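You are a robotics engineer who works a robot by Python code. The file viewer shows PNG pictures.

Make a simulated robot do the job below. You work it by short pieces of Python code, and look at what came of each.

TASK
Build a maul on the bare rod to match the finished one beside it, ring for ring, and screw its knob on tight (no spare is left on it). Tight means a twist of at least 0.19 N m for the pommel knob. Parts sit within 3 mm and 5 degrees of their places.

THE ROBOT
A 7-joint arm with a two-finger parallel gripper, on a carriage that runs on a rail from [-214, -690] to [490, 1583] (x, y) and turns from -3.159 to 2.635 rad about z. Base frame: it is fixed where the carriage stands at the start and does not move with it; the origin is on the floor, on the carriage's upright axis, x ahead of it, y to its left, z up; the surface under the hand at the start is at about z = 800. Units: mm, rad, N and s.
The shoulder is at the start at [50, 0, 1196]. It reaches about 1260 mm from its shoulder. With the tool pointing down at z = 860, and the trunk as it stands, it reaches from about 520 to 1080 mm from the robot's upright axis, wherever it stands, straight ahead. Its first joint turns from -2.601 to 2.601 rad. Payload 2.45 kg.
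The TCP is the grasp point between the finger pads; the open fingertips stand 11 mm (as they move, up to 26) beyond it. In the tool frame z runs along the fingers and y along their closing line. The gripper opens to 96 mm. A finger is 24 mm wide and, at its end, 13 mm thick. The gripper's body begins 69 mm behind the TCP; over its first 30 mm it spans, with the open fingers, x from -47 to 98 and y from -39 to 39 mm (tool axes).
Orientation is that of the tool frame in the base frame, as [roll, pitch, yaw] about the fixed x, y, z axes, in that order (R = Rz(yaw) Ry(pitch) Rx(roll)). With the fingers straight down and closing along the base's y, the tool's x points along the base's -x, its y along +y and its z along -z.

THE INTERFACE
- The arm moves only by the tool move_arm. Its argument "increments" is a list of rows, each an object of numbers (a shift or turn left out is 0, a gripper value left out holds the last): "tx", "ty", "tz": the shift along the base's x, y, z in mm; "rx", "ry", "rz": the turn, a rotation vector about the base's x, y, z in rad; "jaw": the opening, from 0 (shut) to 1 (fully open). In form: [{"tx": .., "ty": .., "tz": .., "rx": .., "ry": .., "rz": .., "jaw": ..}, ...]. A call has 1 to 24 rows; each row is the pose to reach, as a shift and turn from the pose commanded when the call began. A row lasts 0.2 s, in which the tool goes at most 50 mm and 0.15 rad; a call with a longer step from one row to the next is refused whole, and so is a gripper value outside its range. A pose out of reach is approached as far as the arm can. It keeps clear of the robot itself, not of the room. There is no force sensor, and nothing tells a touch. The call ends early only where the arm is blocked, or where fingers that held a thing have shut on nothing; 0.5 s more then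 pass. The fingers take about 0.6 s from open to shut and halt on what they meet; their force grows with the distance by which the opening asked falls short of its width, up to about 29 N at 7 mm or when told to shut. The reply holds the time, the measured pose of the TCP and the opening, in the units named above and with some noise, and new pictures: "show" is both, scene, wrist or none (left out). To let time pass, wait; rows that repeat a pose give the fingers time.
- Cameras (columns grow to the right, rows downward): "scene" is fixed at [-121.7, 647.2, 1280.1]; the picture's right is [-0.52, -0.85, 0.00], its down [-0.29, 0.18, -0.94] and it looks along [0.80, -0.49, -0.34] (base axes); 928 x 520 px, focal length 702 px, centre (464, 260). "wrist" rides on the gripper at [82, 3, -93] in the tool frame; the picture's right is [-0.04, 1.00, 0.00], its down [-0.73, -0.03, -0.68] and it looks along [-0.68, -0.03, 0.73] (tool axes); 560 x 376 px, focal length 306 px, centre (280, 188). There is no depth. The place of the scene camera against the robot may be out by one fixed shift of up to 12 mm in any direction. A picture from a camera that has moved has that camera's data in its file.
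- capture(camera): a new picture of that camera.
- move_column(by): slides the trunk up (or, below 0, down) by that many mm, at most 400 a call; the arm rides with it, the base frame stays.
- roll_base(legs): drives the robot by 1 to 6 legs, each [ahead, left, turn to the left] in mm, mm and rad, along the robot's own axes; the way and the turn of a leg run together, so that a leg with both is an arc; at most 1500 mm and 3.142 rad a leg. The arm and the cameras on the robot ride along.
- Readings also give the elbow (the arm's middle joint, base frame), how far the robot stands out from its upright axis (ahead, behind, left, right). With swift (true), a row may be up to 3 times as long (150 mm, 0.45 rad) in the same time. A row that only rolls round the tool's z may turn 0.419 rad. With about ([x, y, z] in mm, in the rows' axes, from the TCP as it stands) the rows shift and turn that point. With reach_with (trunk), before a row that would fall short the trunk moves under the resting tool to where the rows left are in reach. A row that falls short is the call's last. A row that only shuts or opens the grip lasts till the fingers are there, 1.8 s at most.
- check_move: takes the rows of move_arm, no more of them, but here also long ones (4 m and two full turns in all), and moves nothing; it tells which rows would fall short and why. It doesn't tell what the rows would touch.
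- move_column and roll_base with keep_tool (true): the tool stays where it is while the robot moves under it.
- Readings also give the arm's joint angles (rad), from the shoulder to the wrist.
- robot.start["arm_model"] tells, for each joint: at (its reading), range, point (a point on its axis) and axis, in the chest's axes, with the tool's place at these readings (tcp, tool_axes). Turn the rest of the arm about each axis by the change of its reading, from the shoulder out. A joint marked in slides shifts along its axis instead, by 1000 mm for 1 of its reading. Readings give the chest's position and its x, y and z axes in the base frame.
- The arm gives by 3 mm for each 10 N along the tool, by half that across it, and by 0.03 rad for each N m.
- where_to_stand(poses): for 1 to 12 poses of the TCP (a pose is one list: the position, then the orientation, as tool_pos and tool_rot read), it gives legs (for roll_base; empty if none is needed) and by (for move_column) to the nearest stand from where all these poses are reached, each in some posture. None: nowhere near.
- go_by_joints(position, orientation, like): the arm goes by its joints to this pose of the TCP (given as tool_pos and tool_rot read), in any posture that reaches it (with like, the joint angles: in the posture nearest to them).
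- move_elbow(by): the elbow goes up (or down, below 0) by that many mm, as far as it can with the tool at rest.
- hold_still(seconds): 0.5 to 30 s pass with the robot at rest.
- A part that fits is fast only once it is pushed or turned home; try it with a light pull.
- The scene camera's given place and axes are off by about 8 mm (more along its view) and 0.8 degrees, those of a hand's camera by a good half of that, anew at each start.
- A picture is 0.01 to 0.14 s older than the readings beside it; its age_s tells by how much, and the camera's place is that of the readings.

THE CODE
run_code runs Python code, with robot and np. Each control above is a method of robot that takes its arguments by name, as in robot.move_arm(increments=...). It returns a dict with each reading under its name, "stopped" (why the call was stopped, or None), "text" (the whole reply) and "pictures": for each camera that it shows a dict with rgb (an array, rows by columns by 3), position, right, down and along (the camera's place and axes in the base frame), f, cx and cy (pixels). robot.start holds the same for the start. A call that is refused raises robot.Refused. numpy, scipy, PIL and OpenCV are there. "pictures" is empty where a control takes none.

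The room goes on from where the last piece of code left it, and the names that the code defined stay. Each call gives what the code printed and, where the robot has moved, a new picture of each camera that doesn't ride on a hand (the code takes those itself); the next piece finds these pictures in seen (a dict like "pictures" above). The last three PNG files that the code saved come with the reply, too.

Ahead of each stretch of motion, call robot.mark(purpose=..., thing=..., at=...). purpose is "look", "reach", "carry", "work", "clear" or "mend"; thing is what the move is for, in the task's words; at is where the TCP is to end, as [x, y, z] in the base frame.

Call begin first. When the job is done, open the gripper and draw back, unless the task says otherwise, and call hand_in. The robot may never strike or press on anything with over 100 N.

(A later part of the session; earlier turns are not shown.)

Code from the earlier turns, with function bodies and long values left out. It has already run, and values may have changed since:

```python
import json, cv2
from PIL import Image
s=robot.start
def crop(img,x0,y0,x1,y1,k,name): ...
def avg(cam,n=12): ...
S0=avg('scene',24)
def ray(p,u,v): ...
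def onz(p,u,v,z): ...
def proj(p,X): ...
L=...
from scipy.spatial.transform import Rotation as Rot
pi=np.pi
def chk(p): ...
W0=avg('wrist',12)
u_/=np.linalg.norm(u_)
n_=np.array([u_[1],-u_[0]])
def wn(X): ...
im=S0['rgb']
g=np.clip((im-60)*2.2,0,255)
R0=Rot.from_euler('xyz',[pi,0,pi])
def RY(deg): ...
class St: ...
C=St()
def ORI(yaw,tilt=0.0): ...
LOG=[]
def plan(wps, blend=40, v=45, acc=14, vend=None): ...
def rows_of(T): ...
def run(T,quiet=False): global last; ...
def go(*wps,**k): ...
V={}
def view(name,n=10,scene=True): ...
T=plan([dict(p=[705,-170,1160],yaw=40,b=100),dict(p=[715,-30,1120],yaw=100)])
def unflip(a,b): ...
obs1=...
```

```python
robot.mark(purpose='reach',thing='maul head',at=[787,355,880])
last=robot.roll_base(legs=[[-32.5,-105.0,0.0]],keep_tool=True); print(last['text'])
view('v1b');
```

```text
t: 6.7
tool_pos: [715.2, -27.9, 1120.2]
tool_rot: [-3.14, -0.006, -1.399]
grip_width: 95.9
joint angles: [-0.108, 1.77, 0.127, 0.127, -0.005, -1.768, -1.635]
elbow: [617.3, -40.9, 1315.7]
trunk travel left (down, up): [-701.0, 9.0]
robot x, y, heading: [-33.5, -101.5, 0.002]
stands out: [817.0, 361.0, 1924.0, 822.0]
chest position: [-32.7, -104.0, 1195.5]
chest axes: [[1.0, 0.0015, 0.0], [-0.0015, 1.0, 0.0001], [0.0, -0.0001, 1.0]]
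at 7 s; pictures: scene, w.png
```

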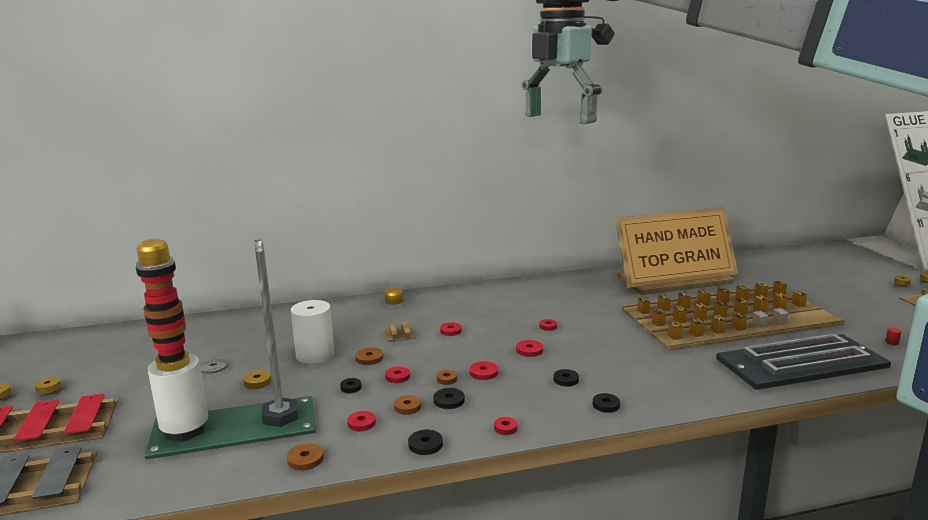

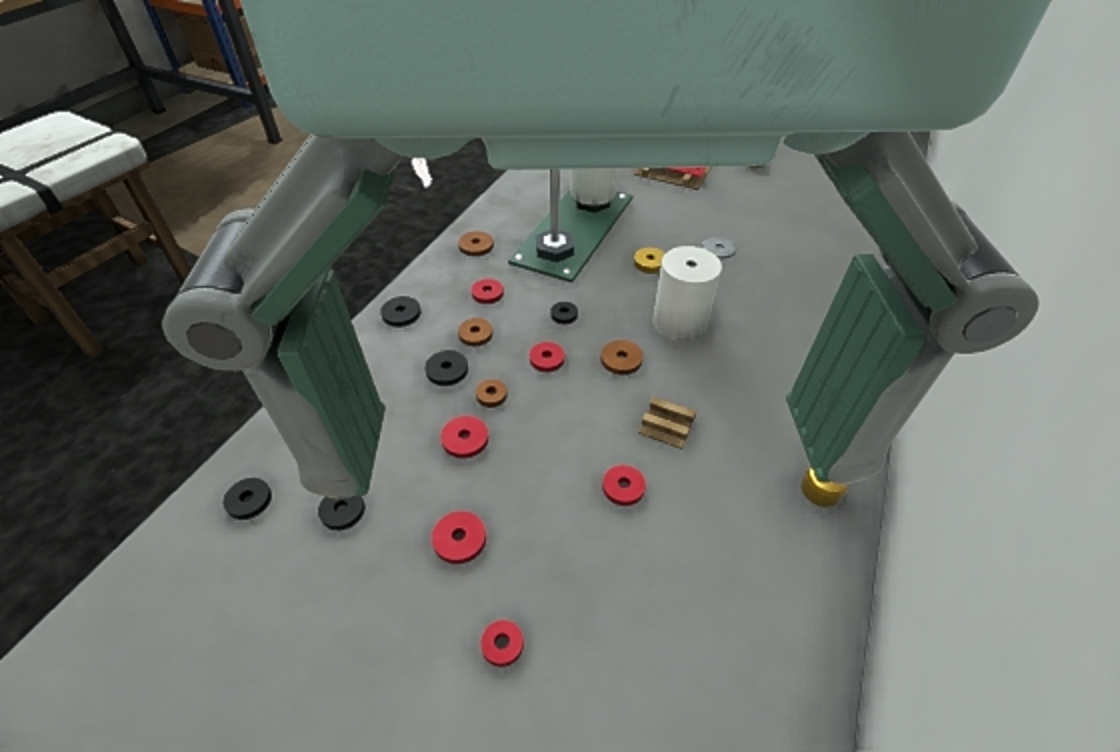

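```python
C.p=np.array([714.8,-27.7,1119.8])
robot.mark(purpose='reach',thing='maul head',at=[787,355,880])
go(dict(p=[757,190,1020],w=86)); print(last['text']); view('v2');
```

```text
t 9.2 rows 9 cmd [ 757.  190. 1020.] 100.0 err [ 1.5 -1.1  0.8] [-0.0055 -0.0036 -0.0027] grip 85.3 stopped None
t: 9.2
tool_pos: [758.5, 188.9, 1020.8]
tool_rot: [-3.139, -0.006, -1.399]
grip_width: 85.3
joint angles: [-0.377, 1.623, 0.168, 0.168, -0.007, -1.621, -1.363]
elbow: [664.4, 151.6, 1230.2]
joints allow a turn about the tool's z of: [4.363, -1.571]
trunk travel left (down, up): [-701.0, 9.0]
robot x, y, heading: [-33.6, -101.6, 0.002]
stands out: [855.0, 361.0, 1924.0, 822.0]
chest position: [-32.8, -104.0, 1195.5]
chest axes: [[1.0, 0.0015, 0.0], [-0.0015, 1.0, 0.0], [0.0, 0.0, 1.0]]
at 9 s; pictures: scene, w.png
```

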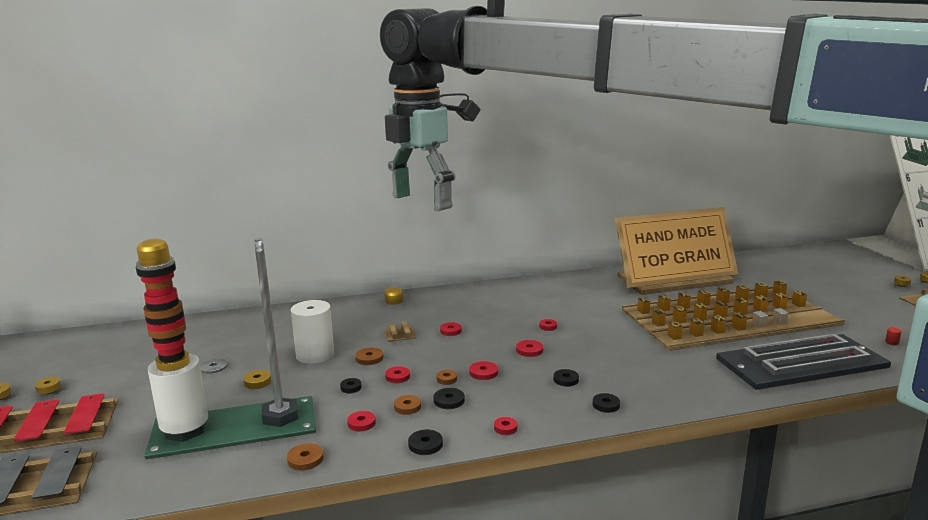

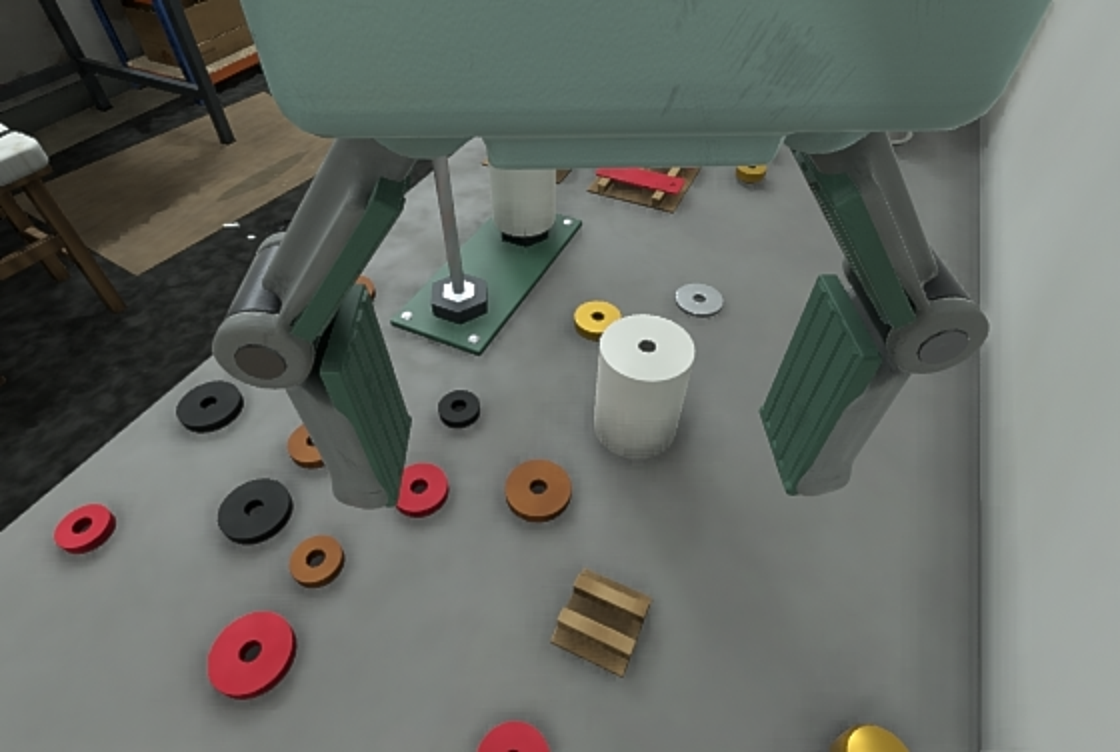

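```python
from scipy.optimize import least_squares
from scipy.ndimage import map_coordinates, gaussian_filter
def camR(p):
    M=np.stack([p['right'],p['down'],p['along']],1); U,_,Vt=np.linalg.svd(M); return U@Vt
for k,w in V.items():
    Rt=Rot.from_euler('xyz',w['tr']).as_matrix()
    print(k,(Rt.T@(w['position']-w['tp'])).round(2),Rot.from_matrix(Rt.T@camR(w)).as_rotvec().round(4))
obs1b={'brA':(476,241),'rA':(487,289),'kA':(401,309),'brB':(475,329),'kB':(447,365),'kC':(564,310),'rC':(547,354),'brC':(491,390),'rD':(464,434),'brD':(622,354),'rE':(624,483),'rF':(458,535),'rG':(502,641),'kE':(246,496),'brass':(650,258),'washer':(719,246)}
obs2={'kA':(208,402),'kB':(254,507),'kC':(459,405),'rC':(419,486),'brC':(316,558),'rD':(250,651),'brD':(538,486),'rB':(82,525),'brass':(597,316),'washer':(699,298)}
names=list(L)
def mk(pos,R,f,cx,cy): return dict(position=np.array(pos),right=R[:,0],down=R[:,1],along=R[:,2],f=f,cx=cx,cy=cy)
def adj(p,d):
    R=camR(p); return mk(p['position']+R@d[:3],R@Rot.from_rotvec(d[3:6]).as_matrix(),p['f'],p['cx'],p['cy'])
XY0=np.array([onz(S0,270+L[k][0]/4,270+L[k][1]/4,808)[:2] for k in names])
def res(x):
    he,sd,zt=x[:6],x[6:12],x[12]; XY=x[19:].reshape(-1,2); out=[he[:3]/3,he[3:]/0.005,sd[:3]/10,sd[3:]/0.01,[(zt-808)/10]]
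    X={k:np.r_[XY[i],zt-(5 if k=='washer' else 0)] for i,k in enumerate(names)}
    for vn,ob in (('v1b',obs1b),('v2',obs2)):
        c=adj(V[vn],he)
        for k,ab in ob.items(): out.append((proj(c,X[k])-unflip(*ab))/0.4)
    c=adj(S0,sd)
    for k in names: out.append((proj(c,X[k])-(270+L[k][0]/4,270+L[k][1]/4))/0.3)
    out+= [(proj(c,x[13:16])-(310.3,307.6))/.4,(proj(adj(V['v1b'],he),x[13:16])-unflip(691,263))/.4,(proj(adj(V['v2'],he),x[13:16])-unflip(648,346))/.4]
    out+= [(proj(c,x[16:19])-(279.2,407))/.6,(proj(adj(V['v1b'],he),x[16:19])-unflip(555,239))/.6,(proj(adj(V['v2'],he),x[16:19])-unflip(458,289))/.6]
    return np.concatenate(out)
x0=np.r_[np.zeros(12),808,788,360,872,630,455,825,XY0.ravel()]
so=least_squares(res,x0,x_scale='jac'); x=so.x
print(np.sqrt(np.mean(so.fun**2)),x[:19].round(4))
XY={k:x[19:].reshape(-1,2)[i] for i,k in enumerate(names)}; print({k:v.round(1) for k,v in XY.items()})
HE=x[:6].copy(); SD=x[6:12].copy()
```

```text
v0 [ 83.09   5.09 -93.31] [-0.5741 -0.5998  1.53  ]
v1 [ 81.64   2.84 -93.28] [-0.5716 -0.5963  1.5247]
v1b [ 83.43   5.49 -95.71] [-0.5765 -0.5985  1.5277]
v2 [ 82.3    4.9  -95.22] [-0.5751 -0.6009  1.5286]
0.5653507869993519 [ 1.020300e+00 -1.021000e-01 -1.674100e+00 -1.600000e-03 -3.000000e-03
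 -9.000000e-04 -1.711780e+01  5.063500e+00  2.346800e+00 -5.400000e-03
  7.300000e-03  1.790000e-02  8.011269e+02  7.860358e+02  3.656495e+02
  8.673942e+02  6.419654e+02  4.645514e+02  8.128627e+02]
{'brA': array([549.3, 466. ]), 'rA': array([580.5, 383.2]), 'kA': array([499.4, 339.3]), 'rB': array([475.6, 243.2]), 'brB': array([582.4, 319.5]), 'kB': array([567. , 267.4]), 'kC': array([666.7, 360. ]), 'rC': array([658.4, 294.6]), 'brC': array([615.2, 242. ]), 'rD': array([602.6, 190.5]), 'brD': array([729.5, 304.1]), 'rE': array([740.1, 160. ]), 'rF': array([620.6,  97.7]), 'rG': array([667.5,  26.5]), 'kD': array([524.5, 109.2]), 'kE': array([448.1, 107.7]), 'brass': array([752. , 460.3]), 'washer': array([831.1, 500.2])}
at 9 s; pictures: none, as the robot has not moved
```

```python
robot.mark(purpose='reach',thing='maul head',at=[786,365,870])
go(dict(p=[783,340,935],w=76)); view('v3')
for k,w in V.items():
    Rt=ORI(w['yaw']).as_matrix()
    print(k,(Rt.T@(w['position']-w['cp'])).round(2),Rot.from_matrix(Rt.T@camR(w)).as_rotvec().round(4), (w['tp']-w['cp']).round(1))
```

```text
t 11.1 rows 7 cmd [783. 340. 935.] 100.0 err [-0.6 -0.8  2.1] [-0.0064 -0.0038 -0.0027] grip 75.7 stopped None
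v0 [ 83.1   4.1 -93.6] [-0.5741 -0.598   1.5289] [-0.1 -0.8  0.2]
v1 [ 81.8    2.54 -94.7 ] [-0.5667 -0.5957  1.5307] [ 0.9 -0.4  1.1]
v1b [ 80.81   5.31 -96.4 ] [-0.5699 -0.5961  1.5309] [0.2 2.1 0.2]
v2 [ 83.05   4.08 -96.5 ] [-0.5677 -0.5992  1.5315] [ 1.5 -1.1  0.8]
v3 [ 81.73   4.66 -97.2 ] [-0.5675 -0.5958  1.5331] [-0.6 -0.8  2.1]
at 11 s; pictures: scene, w.png
```

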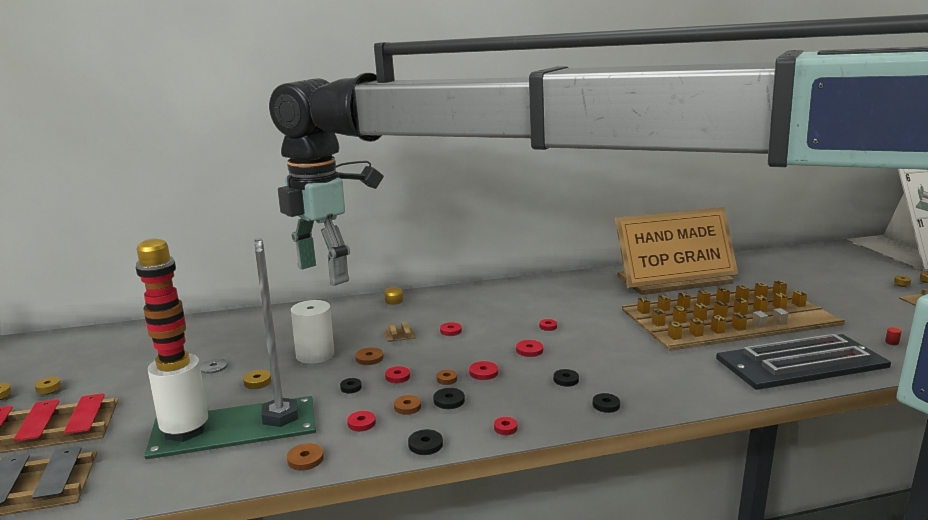

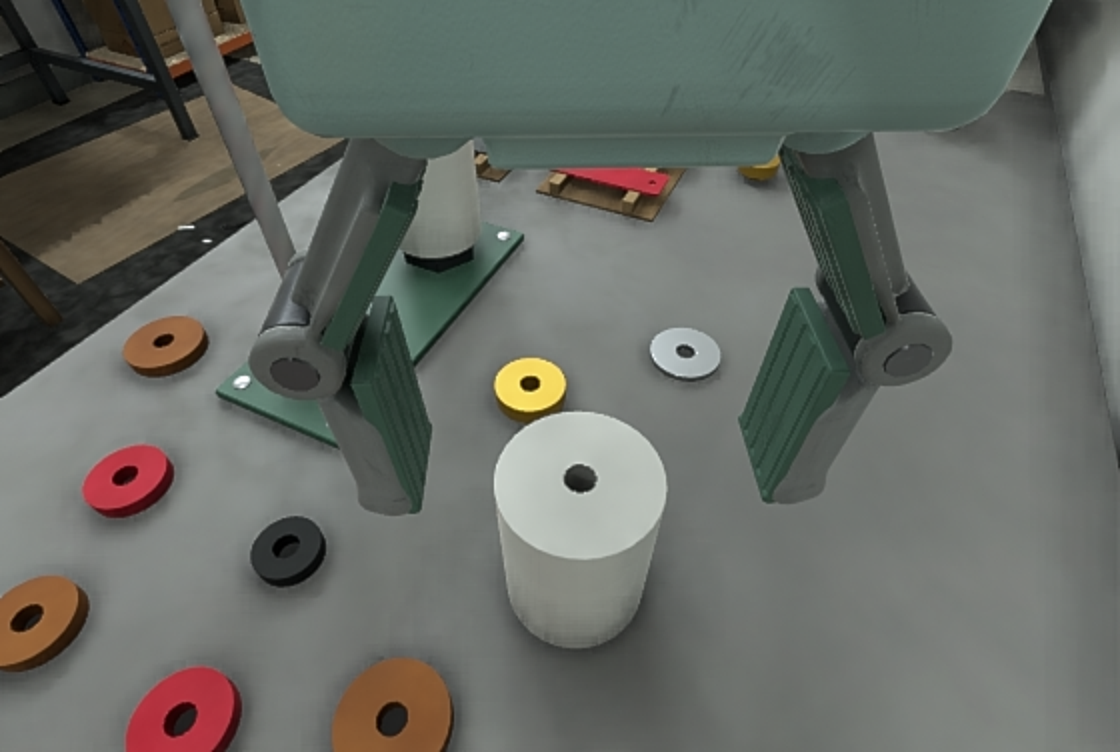

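```python
def circ(c,r,a): return np.stack([c[0]+r*np.cos(a),c[1]+r*np.sin(a),np.full_like(a,c[2])],-1)
def samp(img,uv): return np.stack([map_coordinates(img[...,ch],[uv[...,1]-.5,uv[...,0]-.5],order=3,prefilter=False,mode='nearest') for ch in range(3)],-1)
YC=np.array([[.299,.587,.114],[-.169*.6,-.331*.6,.5*.6],[.5*.6,-.419*.6,-.081*.6]])
def edges(img,uv,nn,rng=2.5,thr=4):
    t=np.arange(-rng-.5,rng+.51,.1); pr=samp(img,uv[:,None]+nn[:,None]*t[None,:,None])@YC.T
    g=np.linalg.norm(pr[:,10:]-pr[:,:-10],axis=-1); tt=t[5:-5]; i=g.argmax(1); m=g.max(1)
    ok=(i>0)&(i<len(tt)-1)&(m>thr)&(uv[:,0]>3)&(uv[:,1]>3)&(uv[:,0]<img.shape[1]-3)&(uv[:,1]<img.shape[0]-3)
    return uv+nn*tt[i][:,None],ok,m
def cedge(img,cam,c,r,a,rng=2.5,thr=4):
    uv=proj(cam,circ(c,r,a)); tg=proj(cam,circ(c,r,a+.01))-uv; nn=np.stack([tg[:,1],-tg[:,0]],1); nn/=np.linalg.norm(nn,axis=1)[:,None]
    nn*=np.sign(((uv-proj(cam,c))*nn).sum(1))[:,None]
    e,ok,m=edges(img,uv,nn,rng,thr); return a[ok],e[ok],nn[ok]
cls={'brA':2,'rA':1,'kA':2,'rB':0,'brB':1,'kB':2,'kC':0,'rC':1,'brC':0,'rD':2,'brD':2,'rE':1,'rF':2,'rG':0,'kD':1,'kE':1,'brass':3,'washer':4,'head':5}
names=list(cls); XY['head']=np.array([786,365.6])
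vis={'S':[k for k in names if k not in('washer',)],'v1':[k for k in obs1b if k not in('brass','washer')]+['head'],'v1b':[k for k in obs1b if k not in('brass','washer')]+['head'],'v2':['kA','kB','kC','brC','rD','brD','rB','washer','head'],'v3':['brA','rA','kC','brB','rC','brD','brass','washer','head']}
G=dict(he=HE.copy(),sd=SD.copy(),zt=np.array([793.]),rad=np.array([14.5,17.5,20.5,19,20,28.]),h=np.array([8,10,3,75.]),rh=np.array([5.3,5.3,5.3,5.3]),eb=np.zeros(4),xy=np.array([XY[k] for k in names]).ravel())
for v in vis:
    if v!='S': G['d'+v]=np.zeros(6)
def pack(G): return np.concatenate([G[k] for k in G])
def unpack(x,G):
    o={};i=0
    for k in G: o[k]=x[i:i+len(G[k])]; i+=len(G[k])
    return o
def gcam(g,v): return adj(S0,g['sd']) if v=='S' else adj(V[v],g['he']+g.get('d'+v,0))
def gcirc(g,k,kind):
    j=max(cls[k]-2,0); xy=g['xy'].reshape(-1,2)[names.index(k)]
    return np.r_[xy,g['zt'][0]+(0 if kind=='bot' else g['h'][j])], (g['rh'][j] if kind=='hole' else g['rad'][cls[k]])
def collect(g,rng):
    E=[]
    for v,ks in vis.items():
        cam=gcam(g,v); img=S0['rgb'] if v=='S' else V[v]['rgb']
        for k in ks:
            for kind in('top','bot','hole'):
                c,r=gcirc(g,k,kind); a0=np.arctan2(*(c-cam['position'])[1::-1]); px=r*cam['f']/np.linalg.norm(c-cam['position'])
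                if kind=='hole' and (px<5 or v=='S'): continue
                n=int(np.clip(px*1.2,8,30))
                a=a0+(np.linspace(-1.35,1.35,n) if kind=='top' else pi+np.linspace(-1.3,1.3,n) if kind=='bot' else np.linspace(0,2*pi,2*n,endpoint=False))
                E.append((v,k,kind)+cedge(img,cam,c,r,a,rng))
    return E
def BA(G,rngs,sp=0.8,sr=0.002):
    for rng in rngs:
        E=collect(G,rng)
        def f(x):
            g=unpack(x,G); cams={v:gcam(g,v) for v in vis}; out=[]
            for v,k,kind,a,e,nn in E:
                c,r=gcirc(g,k,kind); out.append((((proj(cams[v],circ(c,r,a))-e)*nn).sum(1)+g['eb'][(v=='S')+2*(k[0]=='k' or kind=='hole')]*(0 if k=='head' else 1))/0.25)
            out+=[g['he'][:3]/3,g['he'][3:]/.005,g['sd'][:3]/12,g['sd'][3:]/.012,g['eb']/.3,(g['rh']-5.3)/1]
            for v in vis:
                if v!='S': out+=[g['d'+v][:3]/(sp if v!='v1' else 2),g['d'+v][3:]/sr]
            return np.concatenate(out)
        so=least_squares(f,pack(G),x_scale='jac',loss='soft_l1',f_scale=1.5,max_nfev=15); G=unpack(so.x,G)
        print(rng,len(so.fun),np.median(np.abs(so.fun))*.25*1.48)
    sd=unpack(np.sqrt(np.diag(np.linalg.pinv(so.jac.T@so.jac))),G)
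    return G,sd
np.set_printoptions(suppress=True,linewidth=170)
G,sd=BA(G,[3,2,1.5])
for k in G:
    if k!='xy': print(k,G[k].round(4),sd[k].round(4))
print({k:G['xy'].reshape(-1,2)[i].round(1).tolist() for i,k in enumerate(names)})
def overlay(img,curves,name,k=2,flip=True,box=None):
    H,Wd=img.shape[:2]; im=cv2.resize(np.clip(img,0,255).astype(np.uint8),None,fx=k,fy=k,interpolation=cv2.INTER_CUBIC)
    for uv in curves:
        for q in np.atleast_2d(uv):
            if np.all(np.abs(q)<3000): cv2.circle(im,(int((q[0]*k-.5)*16),int((q[1]*k-.5)*16)),14,(0,255,255),-1,cv2.LINE_AA,4)
    if box is not None: im=im[box[1]*k:box[3]*k,box[0]*k:box[2]*k]
    Image.fromarray(im[::-1,::-1] if flip else im).save(name)
aa=np.linspace(0,2*pi,36,endpoint=False)
overlay(V['v3']['rgb'],[proj(gcam(G,'v3'),circ(*gcirc(G,k,kd),aa)) for k in vis['v3'] for kd in('top','bot','hole')],'c1.png',3)
```

```text
3 1981 0.16741723486762358
2 1943 0.13433676108272347
1.5 1956 0.13493105521628715
he [ 0.4349  0.1727 -0.7399  0.0012 -0.0007 -0.0036] [2.952  2.9373 2.9993 0.0012 0.002  0.0023]
sd [-10.2606  10.79     5.5274  -0.0015   0.001    0.0211] [4.1031 3.1065 3.9896 0.0004 0.0026 0.001 ]
zt [791.5412] [3.1432]
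rad [13.9917 16.952  19.9859 18.1035 19.3614 27.4459] [0.0505 0.0555 0.0625 0.0898 0.1544 0.0894]
h [ 7.6712  9.7793  0.4589 75.0606] [0.0781 0.1407 0.3555 0.2232]
rh [5.4472 5.3719 5.3    5.228 ] [0.0332 0.0841 1.     0.0477]
eb [-0.1728 -0.1783 -0.2085 -0.2058] [0.024  0.0271 0.0256 0.0323]
dv1 [ 2.1711  0.0868 -1.1785 -0.0019  0.0008  0.0016] [0.8065 0.655  0.709  0.0013 0.0012 0.0011]
dv1b [-0.3612 -0.2836  0.0657 -0.0005 -0.0004 -0.0001] [0.7133 0.5879 0.6829 0.0012 0.0011 0.0011]
dv2 [ 0.1324  0.5085  0.1808  0.0017 -0.     -0.0012] [0.5075 0.5444 0.4738 0.0013 0.0011 0.0011]
dv3 [-0.0365 -0.1964 -0.1215  0.0009 -0.0004 -0.0007] [0.6517 0.554  0.6756 0.0012 0.0011 0.0011]
{'brA': [549.1, 464.6], 'rA': [580.6, 382.0], 'kA': [499.1, 338.0], 'rB': [475.2, 242.2], 'brB': [582.3, 318.3], 'kB': [566.6, 266.8], 'kC': [666.5, 359.3], 'rC': [658.3, 294.0], 'brC': [615.1, 241.5], 'rD': [602.7, 189.9], 'brD': [729.6, 303.8], 'rE': [740.8, 160.3], 'rF': [621.0, 97.8], 'rG': [668.3, 26.2], 'kD': [524.7, 108.7], 'kE': [447.9, 107.6], 'brass': [751.4, 459.6], 'washer': [830.9, 503.0], 'head': [785.4, 365.0]}
at 11 s; pictures: c1.png
```

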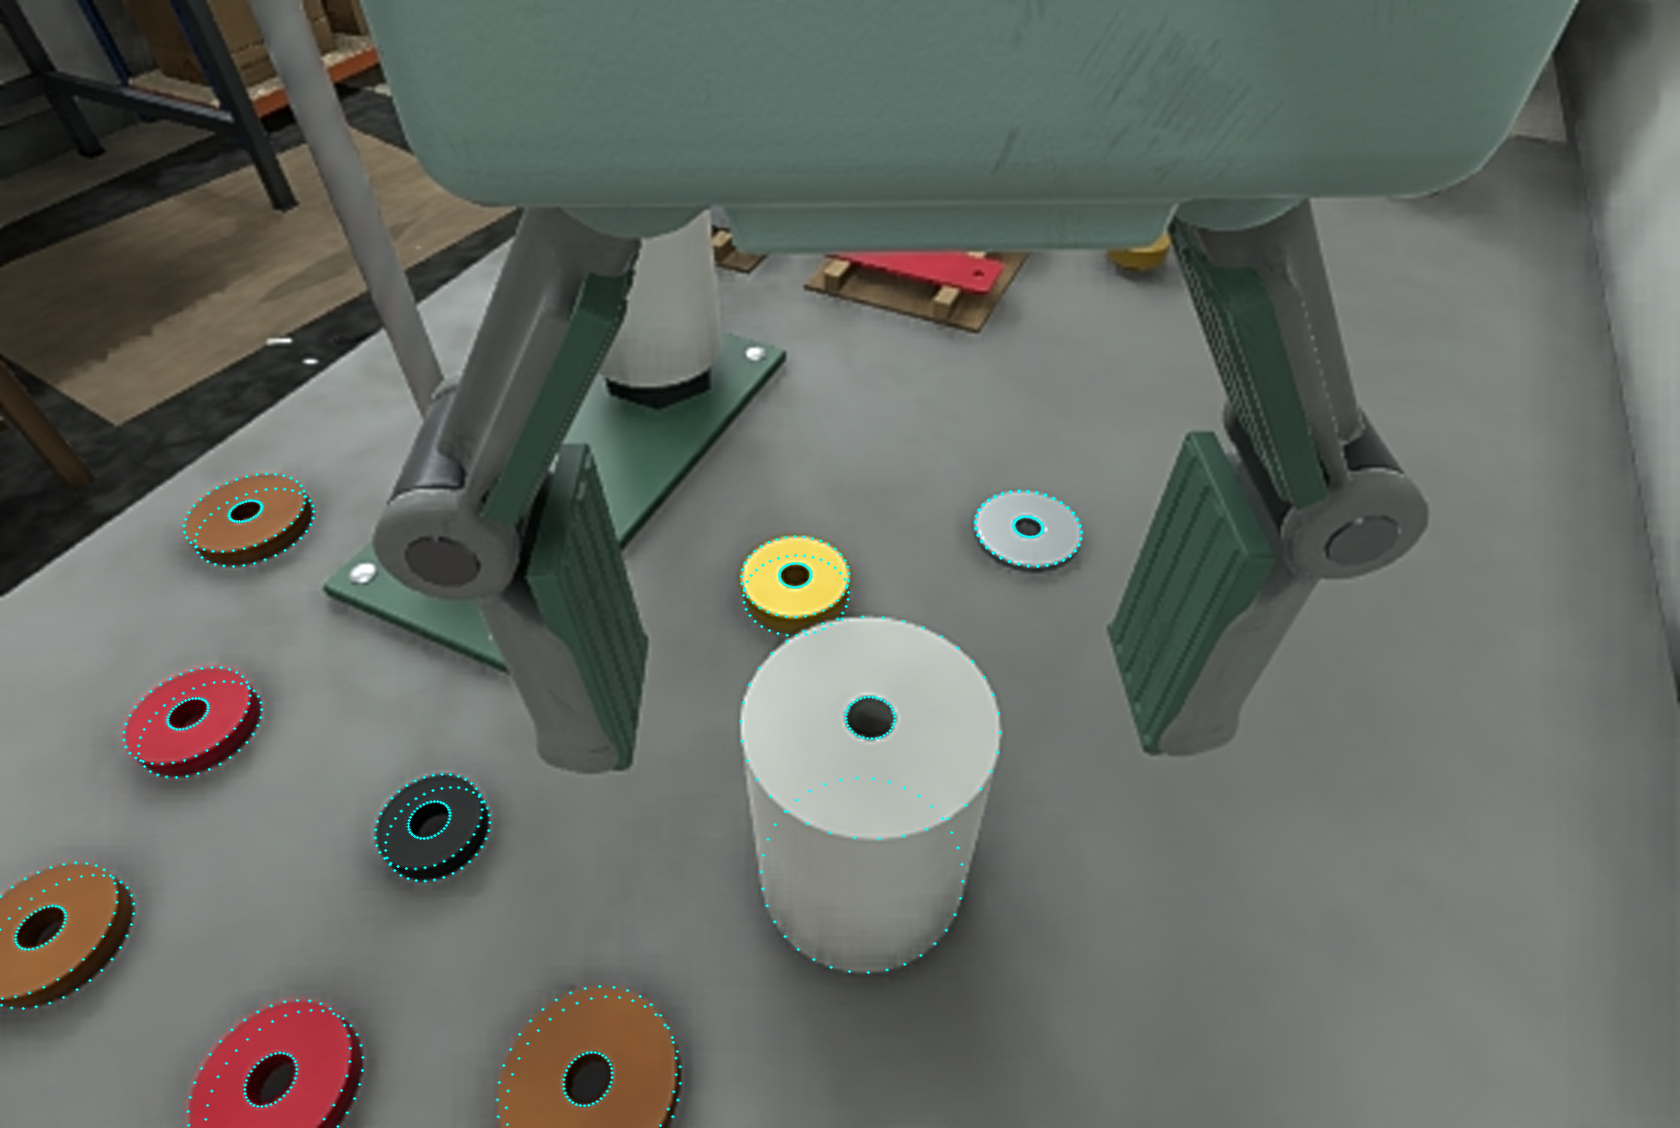

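```python
def tile(items,name,k=10):
    ims=[]
    for img,(x0,y0,x1,y1) in items:
        im=cv2.resize(np.clip(img[y0:y1,x0:x1],0,255).astype(np.uint8),None,fx=k,fy=k,interpolation=cv2.INTER_CUBIC)
        for xx in range((x0//10+1)*10,x1,10): cv2.line(im,((xx-x0)*k,0),((xx-x0)*k,12),(255,255,0),1); cv2.putText(im,str(xx),((xx-x0)*k-14,26),0,.45,(255,255,0),1)
        for yy in range((y0//10+1)*10,y1,10): cv2.line(im,(0,(yy-y0)*k),(12,(yy-y0)*k),(255,255,0),1); cv2.putText(im,str(yy),(14,(yy-y0)*k+4),0,.45,(255,255,0),1)
        ims.append(im)
    Image.fromarray(np.concatenate(ims,1)).save(name)
A=(V['v0']['rgb']*2+V['v1']['rgb']+V['v1b']['rgb'])/4*1.4
tile([(A,(110,120,180,190)),(A,(355,120,425,190))],'c1.png',12)
B=V['v3']['rgb']*1.4
tile([(B,(135,110,205,180)),(B,(330,110,400,180))],'c2.png',12)
tile([(V['v3']['scene'],(265,150,395,300))],'c3.png',8)
```

```text
at 11 s; pictures: c1.png, c2.png, c3.png
```

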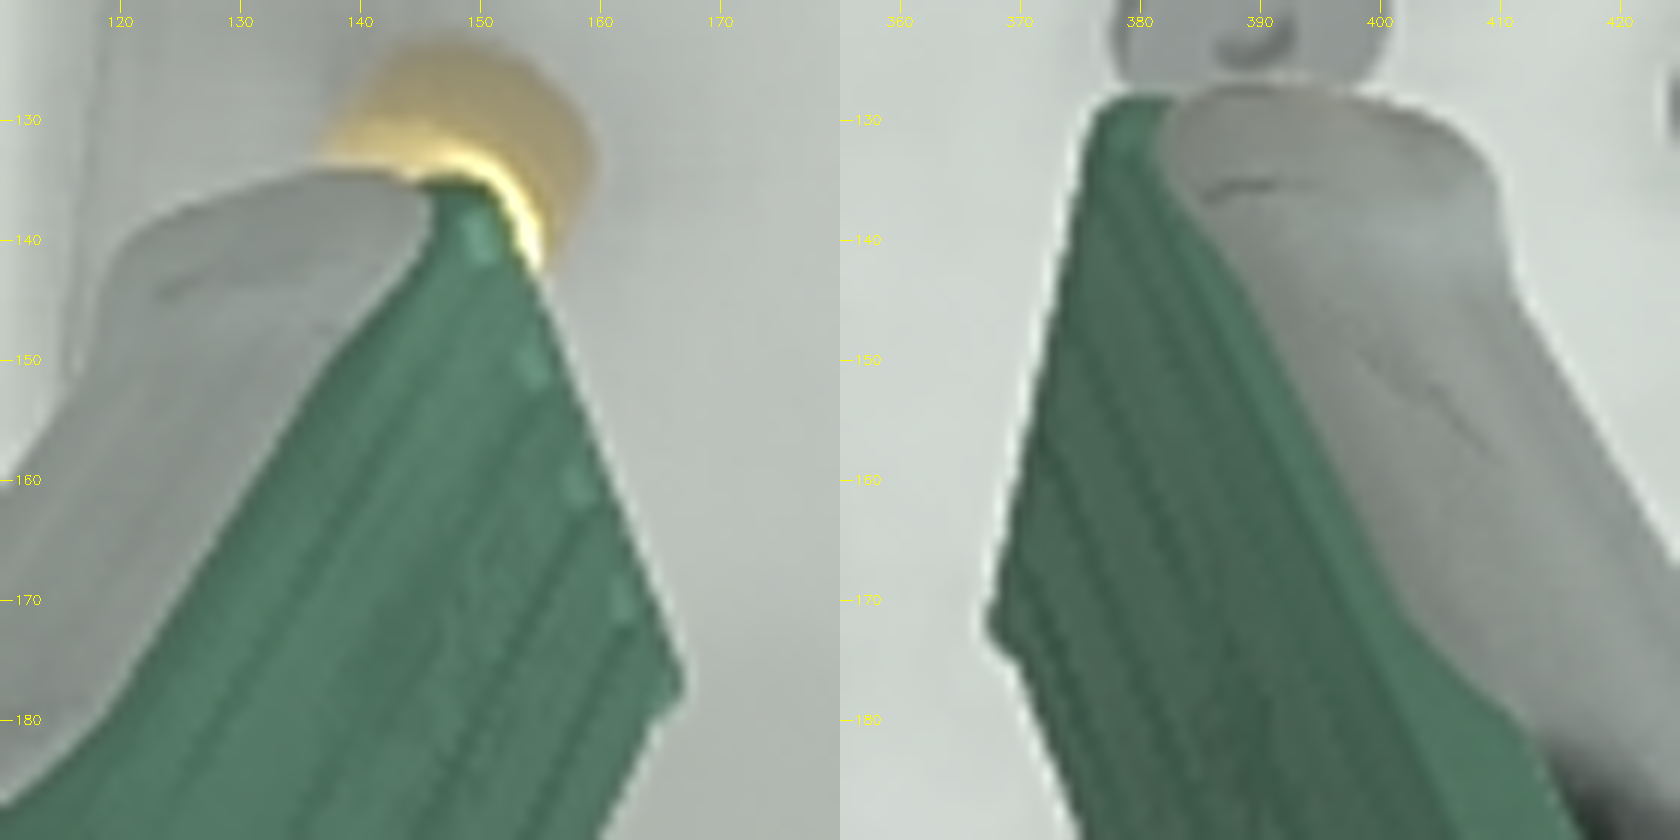

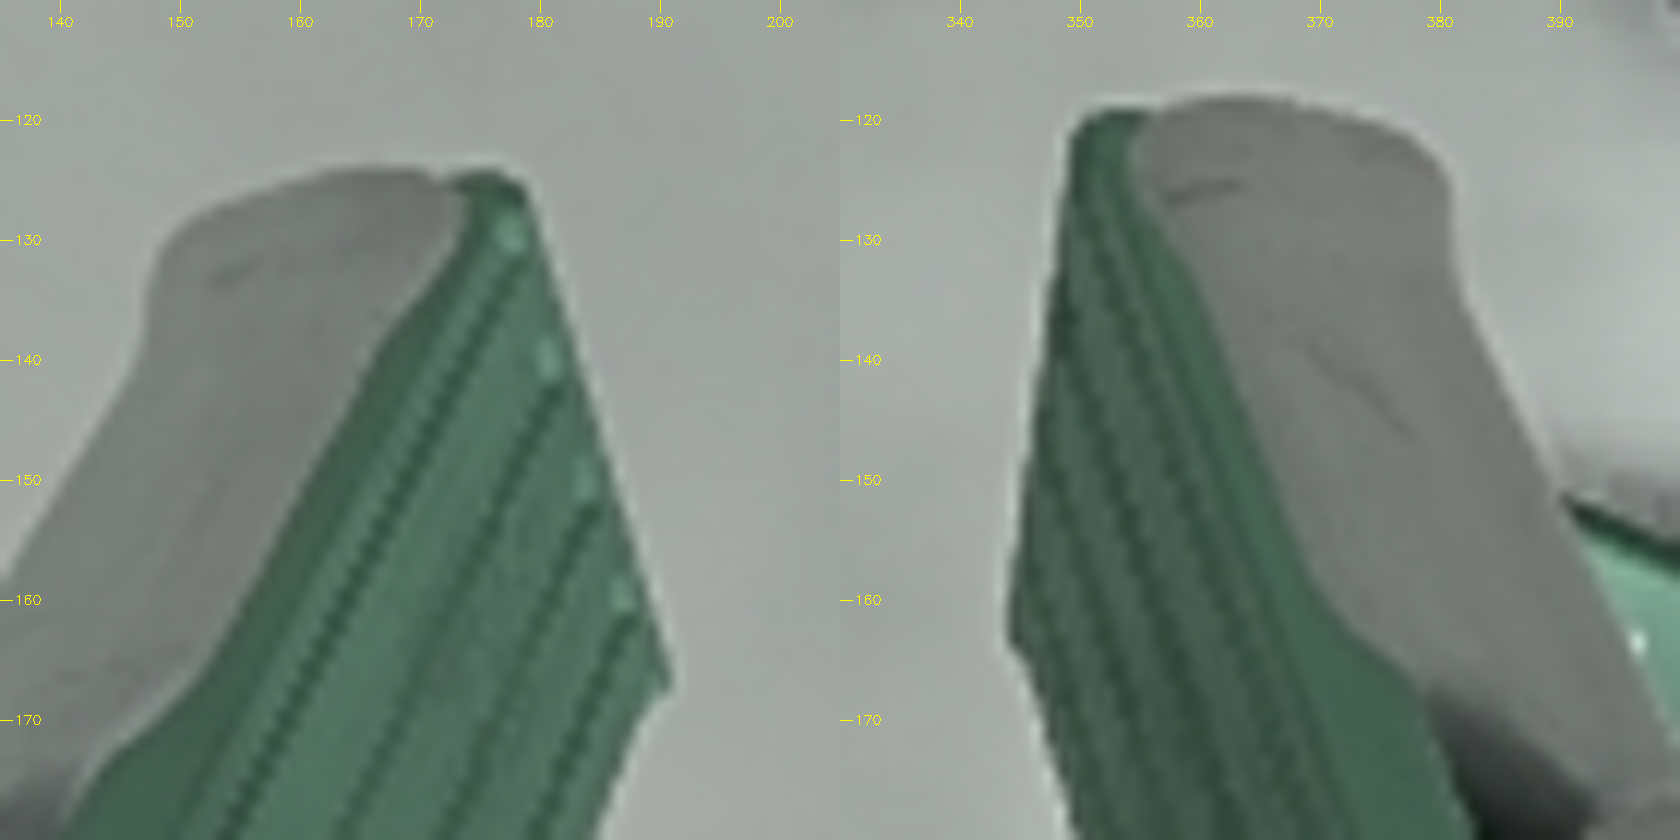

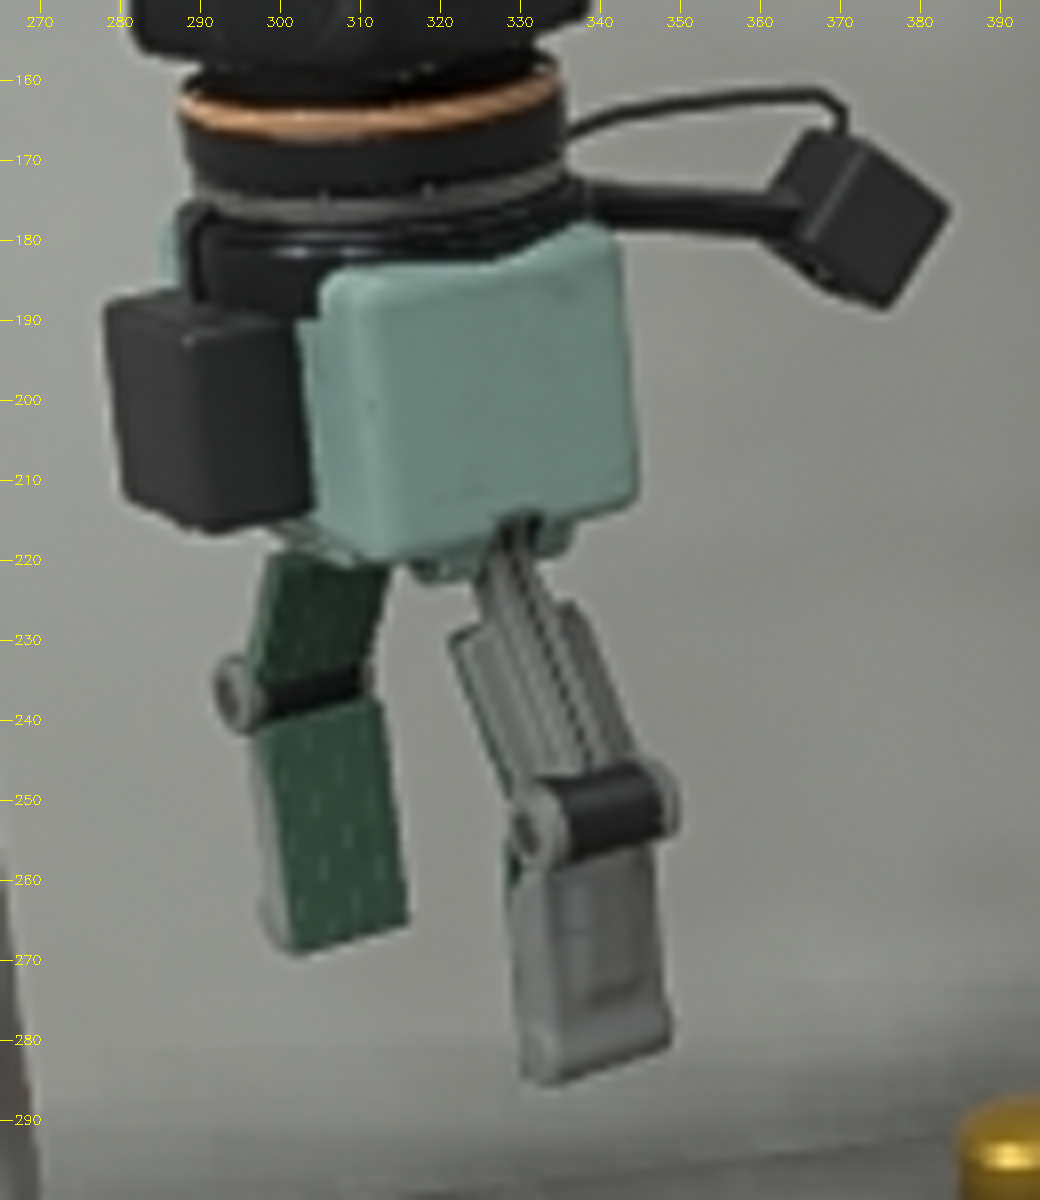

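```python
Rct0=Rot.from_matrix([Rot.from_euler('xyz',w['tr']).as_matrix().T@camR(w) for w in V.values()]).mean().as_matrix()
print(Rct0.T.round(4))
Rct=Rct0@Rot.from_rotvec(G['he'][3:]).as_matrix()
tc=mk([0,0,0],Rct,305.5,280,188)
def pair(a,b,w):
    f=lambda X:np.r_[proj(tc,X+[0,-w/2,0])-a,proj(tc,X+[0,w/2,0])-b]
    so=least_squares(f,[-80,0,100.]); return so.x.round(2),so.fun.round(2)
print(pair((151.0,134.8),(376,128),95.9),pair((167.3,177.5),(366.7,172.2),95.9))
print(pair((178.5,124.2),(349.4,119.2),75.7),pair((191.2,167),(343.6,162.8),75.7))
def tri(obs,X0=(700,400,900)):
    so=least_squares(lambda X:np.concatenate([proj(c,X)-uv for c,uv in obs]),np.array(X0,float)); return so.x,so.fun
c3=gcam(G,'v3'); cS=gcam(G,'S'); Rt=camR(c3)@Rct.T
for a,b in (((178.5,124.2),(316.4,265.4)),((191.2,167),(301.7,269.8))):
    X,e=tri([(c3,a),(cS,b)]); print(X.round(1),(Rt.T@(X-c3['position'])).round(2),e.round(2))
```

```text
[[-0.0399  0.9992  0.0005]
 [-0.7336 -0.029  -0.679 ]
 [-0.6784 -0.0275  0.7342]]
(array([-70.07, -10.55, 111.77]), array([ 0.  ,  0.05, -0.  , -0.05])) (array([-94.48, -10.64, 112.03]), array([ 0.  ,  0.01, -0.  , -0.01]))
(array([-69.69, -10.44, 119.09]), array([ 0.01,  0.2 , -0.01, -0.2 ])) (array([-93.97, -10.48, 119.06]), array([ 0.,  0., -0., -0.]))
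[829.  335.3 911.2] [-70.84 -49.14 121.21] [-0.02  0.02  0.08  0.05]
[824.8 359.7 911. ] [-95.57 -49.14 121.14] [ 0.03 -0.06 -0.15 -0.12]
at 11 s; pictures: none, as the robot has not moved
```

```python
TC=np.array([-82.0,-10.5,101.0])   # TCP from camera, tool axes
def tipz(w): return 26-60+np.sqrt(60**2-(w/2-8.3)**2)
newhe=Rct0.T@np.array([0,7.5,-8.]); dW=camR(V['v3'])@(newhe-G['he'][:3]); print(dW)
G['he'][:3]=newhe; G['zt']+=dW[2]; G['xy']=(G['xy'].reshape(-1,2)+dW[:2]).ravel(); G['sd'][:3]+=camR(S0).T@dW
cS=gcam(G,'S'); ZT=G['zt'][0]; XY={k:G['xy'].reshape(-1,2)[i].copy() for i,k in enumerate(names)}
def tool(c):
    Rt=camR(c)@Rct.T; return c['position']+Rt@TC,Rt
for v in('v1b','v2','v3'):
    p,Rt=tool(gcam(G,v)); print(v,(p-V[v]['cp']).round(2),(Rot.from_matrix(Rt)*ORI(100).inv()).as_rotvec().round(4))
def sil(cam,xy,r,zs,sgn):
    d=np.array(xy)-cam['position'][:2]; D=np.linalg.norm(d); a=np.arctan2(d[1],d[0])+sgn*(pi/2+np.arcsin(r/D))
    return np.stack([np.full_like(zs,xy[0]+r*np.cos(a)),np.full_like(zs,xy[1]+r*np.sin(a)),zs],1)
def sedge(img,cam,xy,r,zs,sgn,rng=2.5,thr=4):
    uv=proj(cam,sil(cam,xy,r,zs,sgn)); tg=proj(cam,sil(cam,xy,r,zs+1,sgn))-uv; nn=np.stack([tg[:,1],-tg[:,0]],1); nn/=np.linalg.norm(nn,axis=1)[:,None]
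    nn*=np.sign(((uv-proj(cam,sil(cam,xy,.01,zs,sgn)))*nn).sum(1))[:,None]
    e,ok,m=edges(img,uv,nn,rng,thr); return zs[ok],e[ok],nn[ok]
rodv=[(S0['rgb'],cS,np.linspace(835,1010,80)),(V['v2']['rgb'],gcam(G,'v2'),np.linspace(835,905,30)),(V['v3']['rgb'],gcam(G,'v3'),np.linspace(865,945,50))]
x=np.array([635.,462.5,4.2])
for rng in(4,2.5,1.5):
    E=[(c,sg)+sedge(im,c,x[:2],x[2],zs,sg,rng) for im,c,zs in rodv for sg in(1,-1)]
    f=lambda x:[((proj(c,sil(c,x[:2],x[2],z,sg))-e)*nn).sum(1) for c,sg,z,e,nn in E]
    x=least_squares(lambda x:np.concatenate(f(x)),x,loss='soft_l1',f_scale=.3).x; print(x.round(2),[(len(r),round(np.median(r),2)) for r in f(x) if len(r)])
ROD=x[:2].copy()
print('ZT',ZT,[(z,proj(cS,np.r_[ROD,z]).round(1)) for z in(820,1025,1030,1035)])
overlay(S0['rgb'],[proj(cS,circ(np.r_[ROD,z],x[2],aa[::3])) for z in(821,900,1000,1030)],'c1.png',7,False,(235,230,315,435))
tile([(S0['rgb'],(245,232,275,262))],'c2.png',24)
```

```text
[-7.02456382 -0.79487653  7.32992544]
v1b [-1.77  0.3   2.81] [-0.0041 -0.0016 -0.0022]
v2 [-0.36 -1.22  3.23] [-0.0053 -0.0051 -0.003 ]
v3 [-1.01 -0.89  3.54] [-0.0073 -0.0031 -0.0039]
[635.15 461.76   4.95] [(78, np.float64(0.11)), (77, np.float64(0.12)), (30, np.float64(0.03)), (30, np.float64(-0.04)), (50, np.float64(-0.12)), (43, np.float64(-0.07))]
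[635.1  461.84   4.97] [(65, np.float64(0.08)), (80, np.float64(0.07)), (30, np.float64(0.04)), (30, np.float64(-0.1)), (50, np.float64(-0.07)), (45, np.float64(0.03))]
[635.1  461.87   4.99] [(68, np.float64(0.13)), (78, np.float64(0.1)), (30, np.float64(0.11)), (30, np.float64(-0.08)), (50, np.float64(-0.1)), (43, np.float64(0.03))]
ZT 798.8710814587635 [(820, array([279.2, 405.6])), (1025, array([259.2, 246.9])), (1030, array([258.7, 242.6])), (1035, array([258.1, 238.4]))]
at 11 s; pictures: c1.png, c2.png
```

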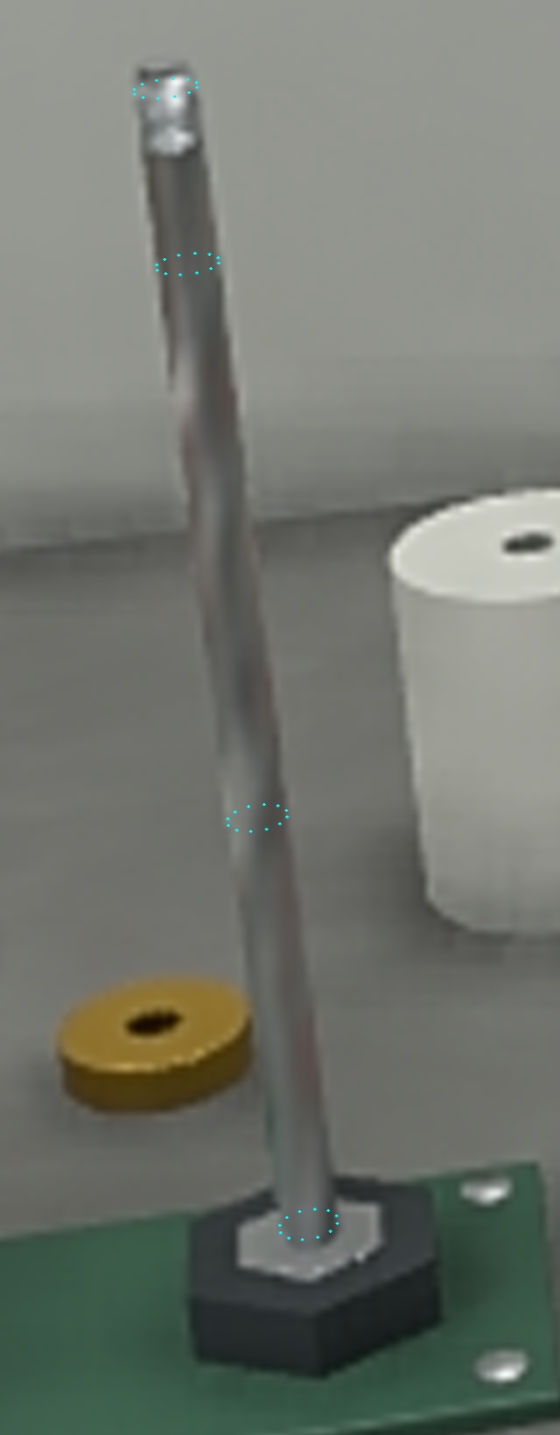

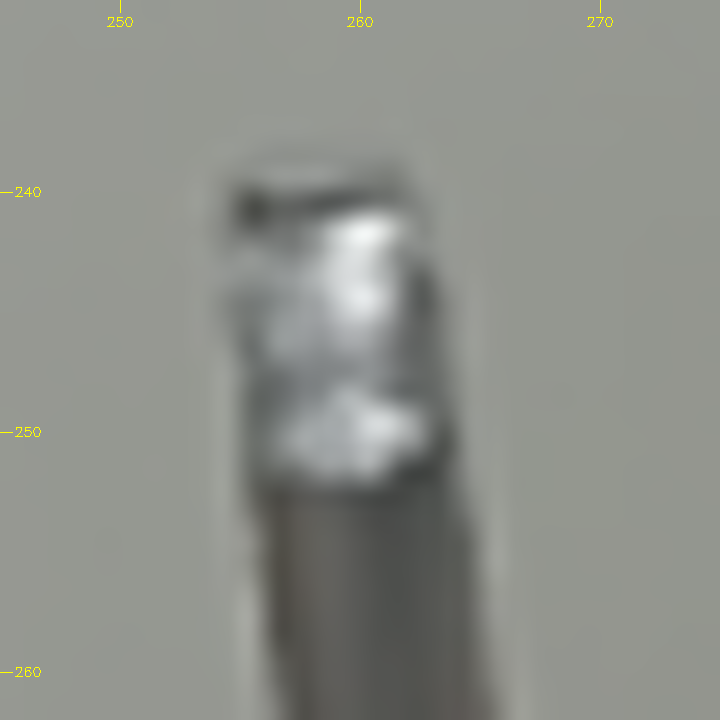

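```python
OFF=np.array([-1,-0.9,3.5]); ZR=1034.0
tgt=np.r_[XY['head'],ZT+75-1]-OFF; print(tgt)
robot.mark(purpose='reach',thing='maul head',at=tgt.tolist())
T=plan([dict(p=tgt+[0,0,38],b=20),dict(p=tgt)],acc=10,vend=7)
T=np.vstack([T,np.r_[tgt,100,0,0]]); print(T.round(1))
run(T); view('g_head')
seq=[('brass',18),('k',14),('r',14),('r',17),('k',17),('br',20),('r',20),('k',20),('br',20),('k',17),('r',17),('r',14),('br',14),('r',17),('k',20)]
MOD=ROD+110*u_
cur=[];z=ZT+95
a0=np.arctan2(*(MOD-cS['position'][:2])[::-1])+pi
for nm,r_ in seq:
    cur.append(proj(cS,circ(np.r_[MOD,z],r_,a0+np.linspace(-1.57,1.57,9)))); z+=10 if nm=='brass' else 8
overlay(S0['rgb'],cur,'c1.png',9,False,(120,230,220,380))
```

```text
[779.37685951 365.1188772  869.37108146]
[[782.4 344.3 930.3 100.    0.   76. ]
 [780.9 354.7 918.6 100.    0.   76. ]
 [779.5 364.  898.3 100.    0.   76. ]
 [779.4 365.1 882.3 100.    0.   76. ]
 [779.4 365.1 872.6 100.    0.   76. ]
 [779.4 365.1 869.4 100.    0.   76. ]
 [779.4 365.1 869.4 100.    0.    0. ]]
t 13.8 rows 7 cmd [779.4 365.1 869.4] 100.0 err [-0.3 -2.5  0.8] [-0.0045 -0.0034 -0.0027] grip 0.3 stopped None
at 14 s; pictures: scene, w.png, c1.png
```

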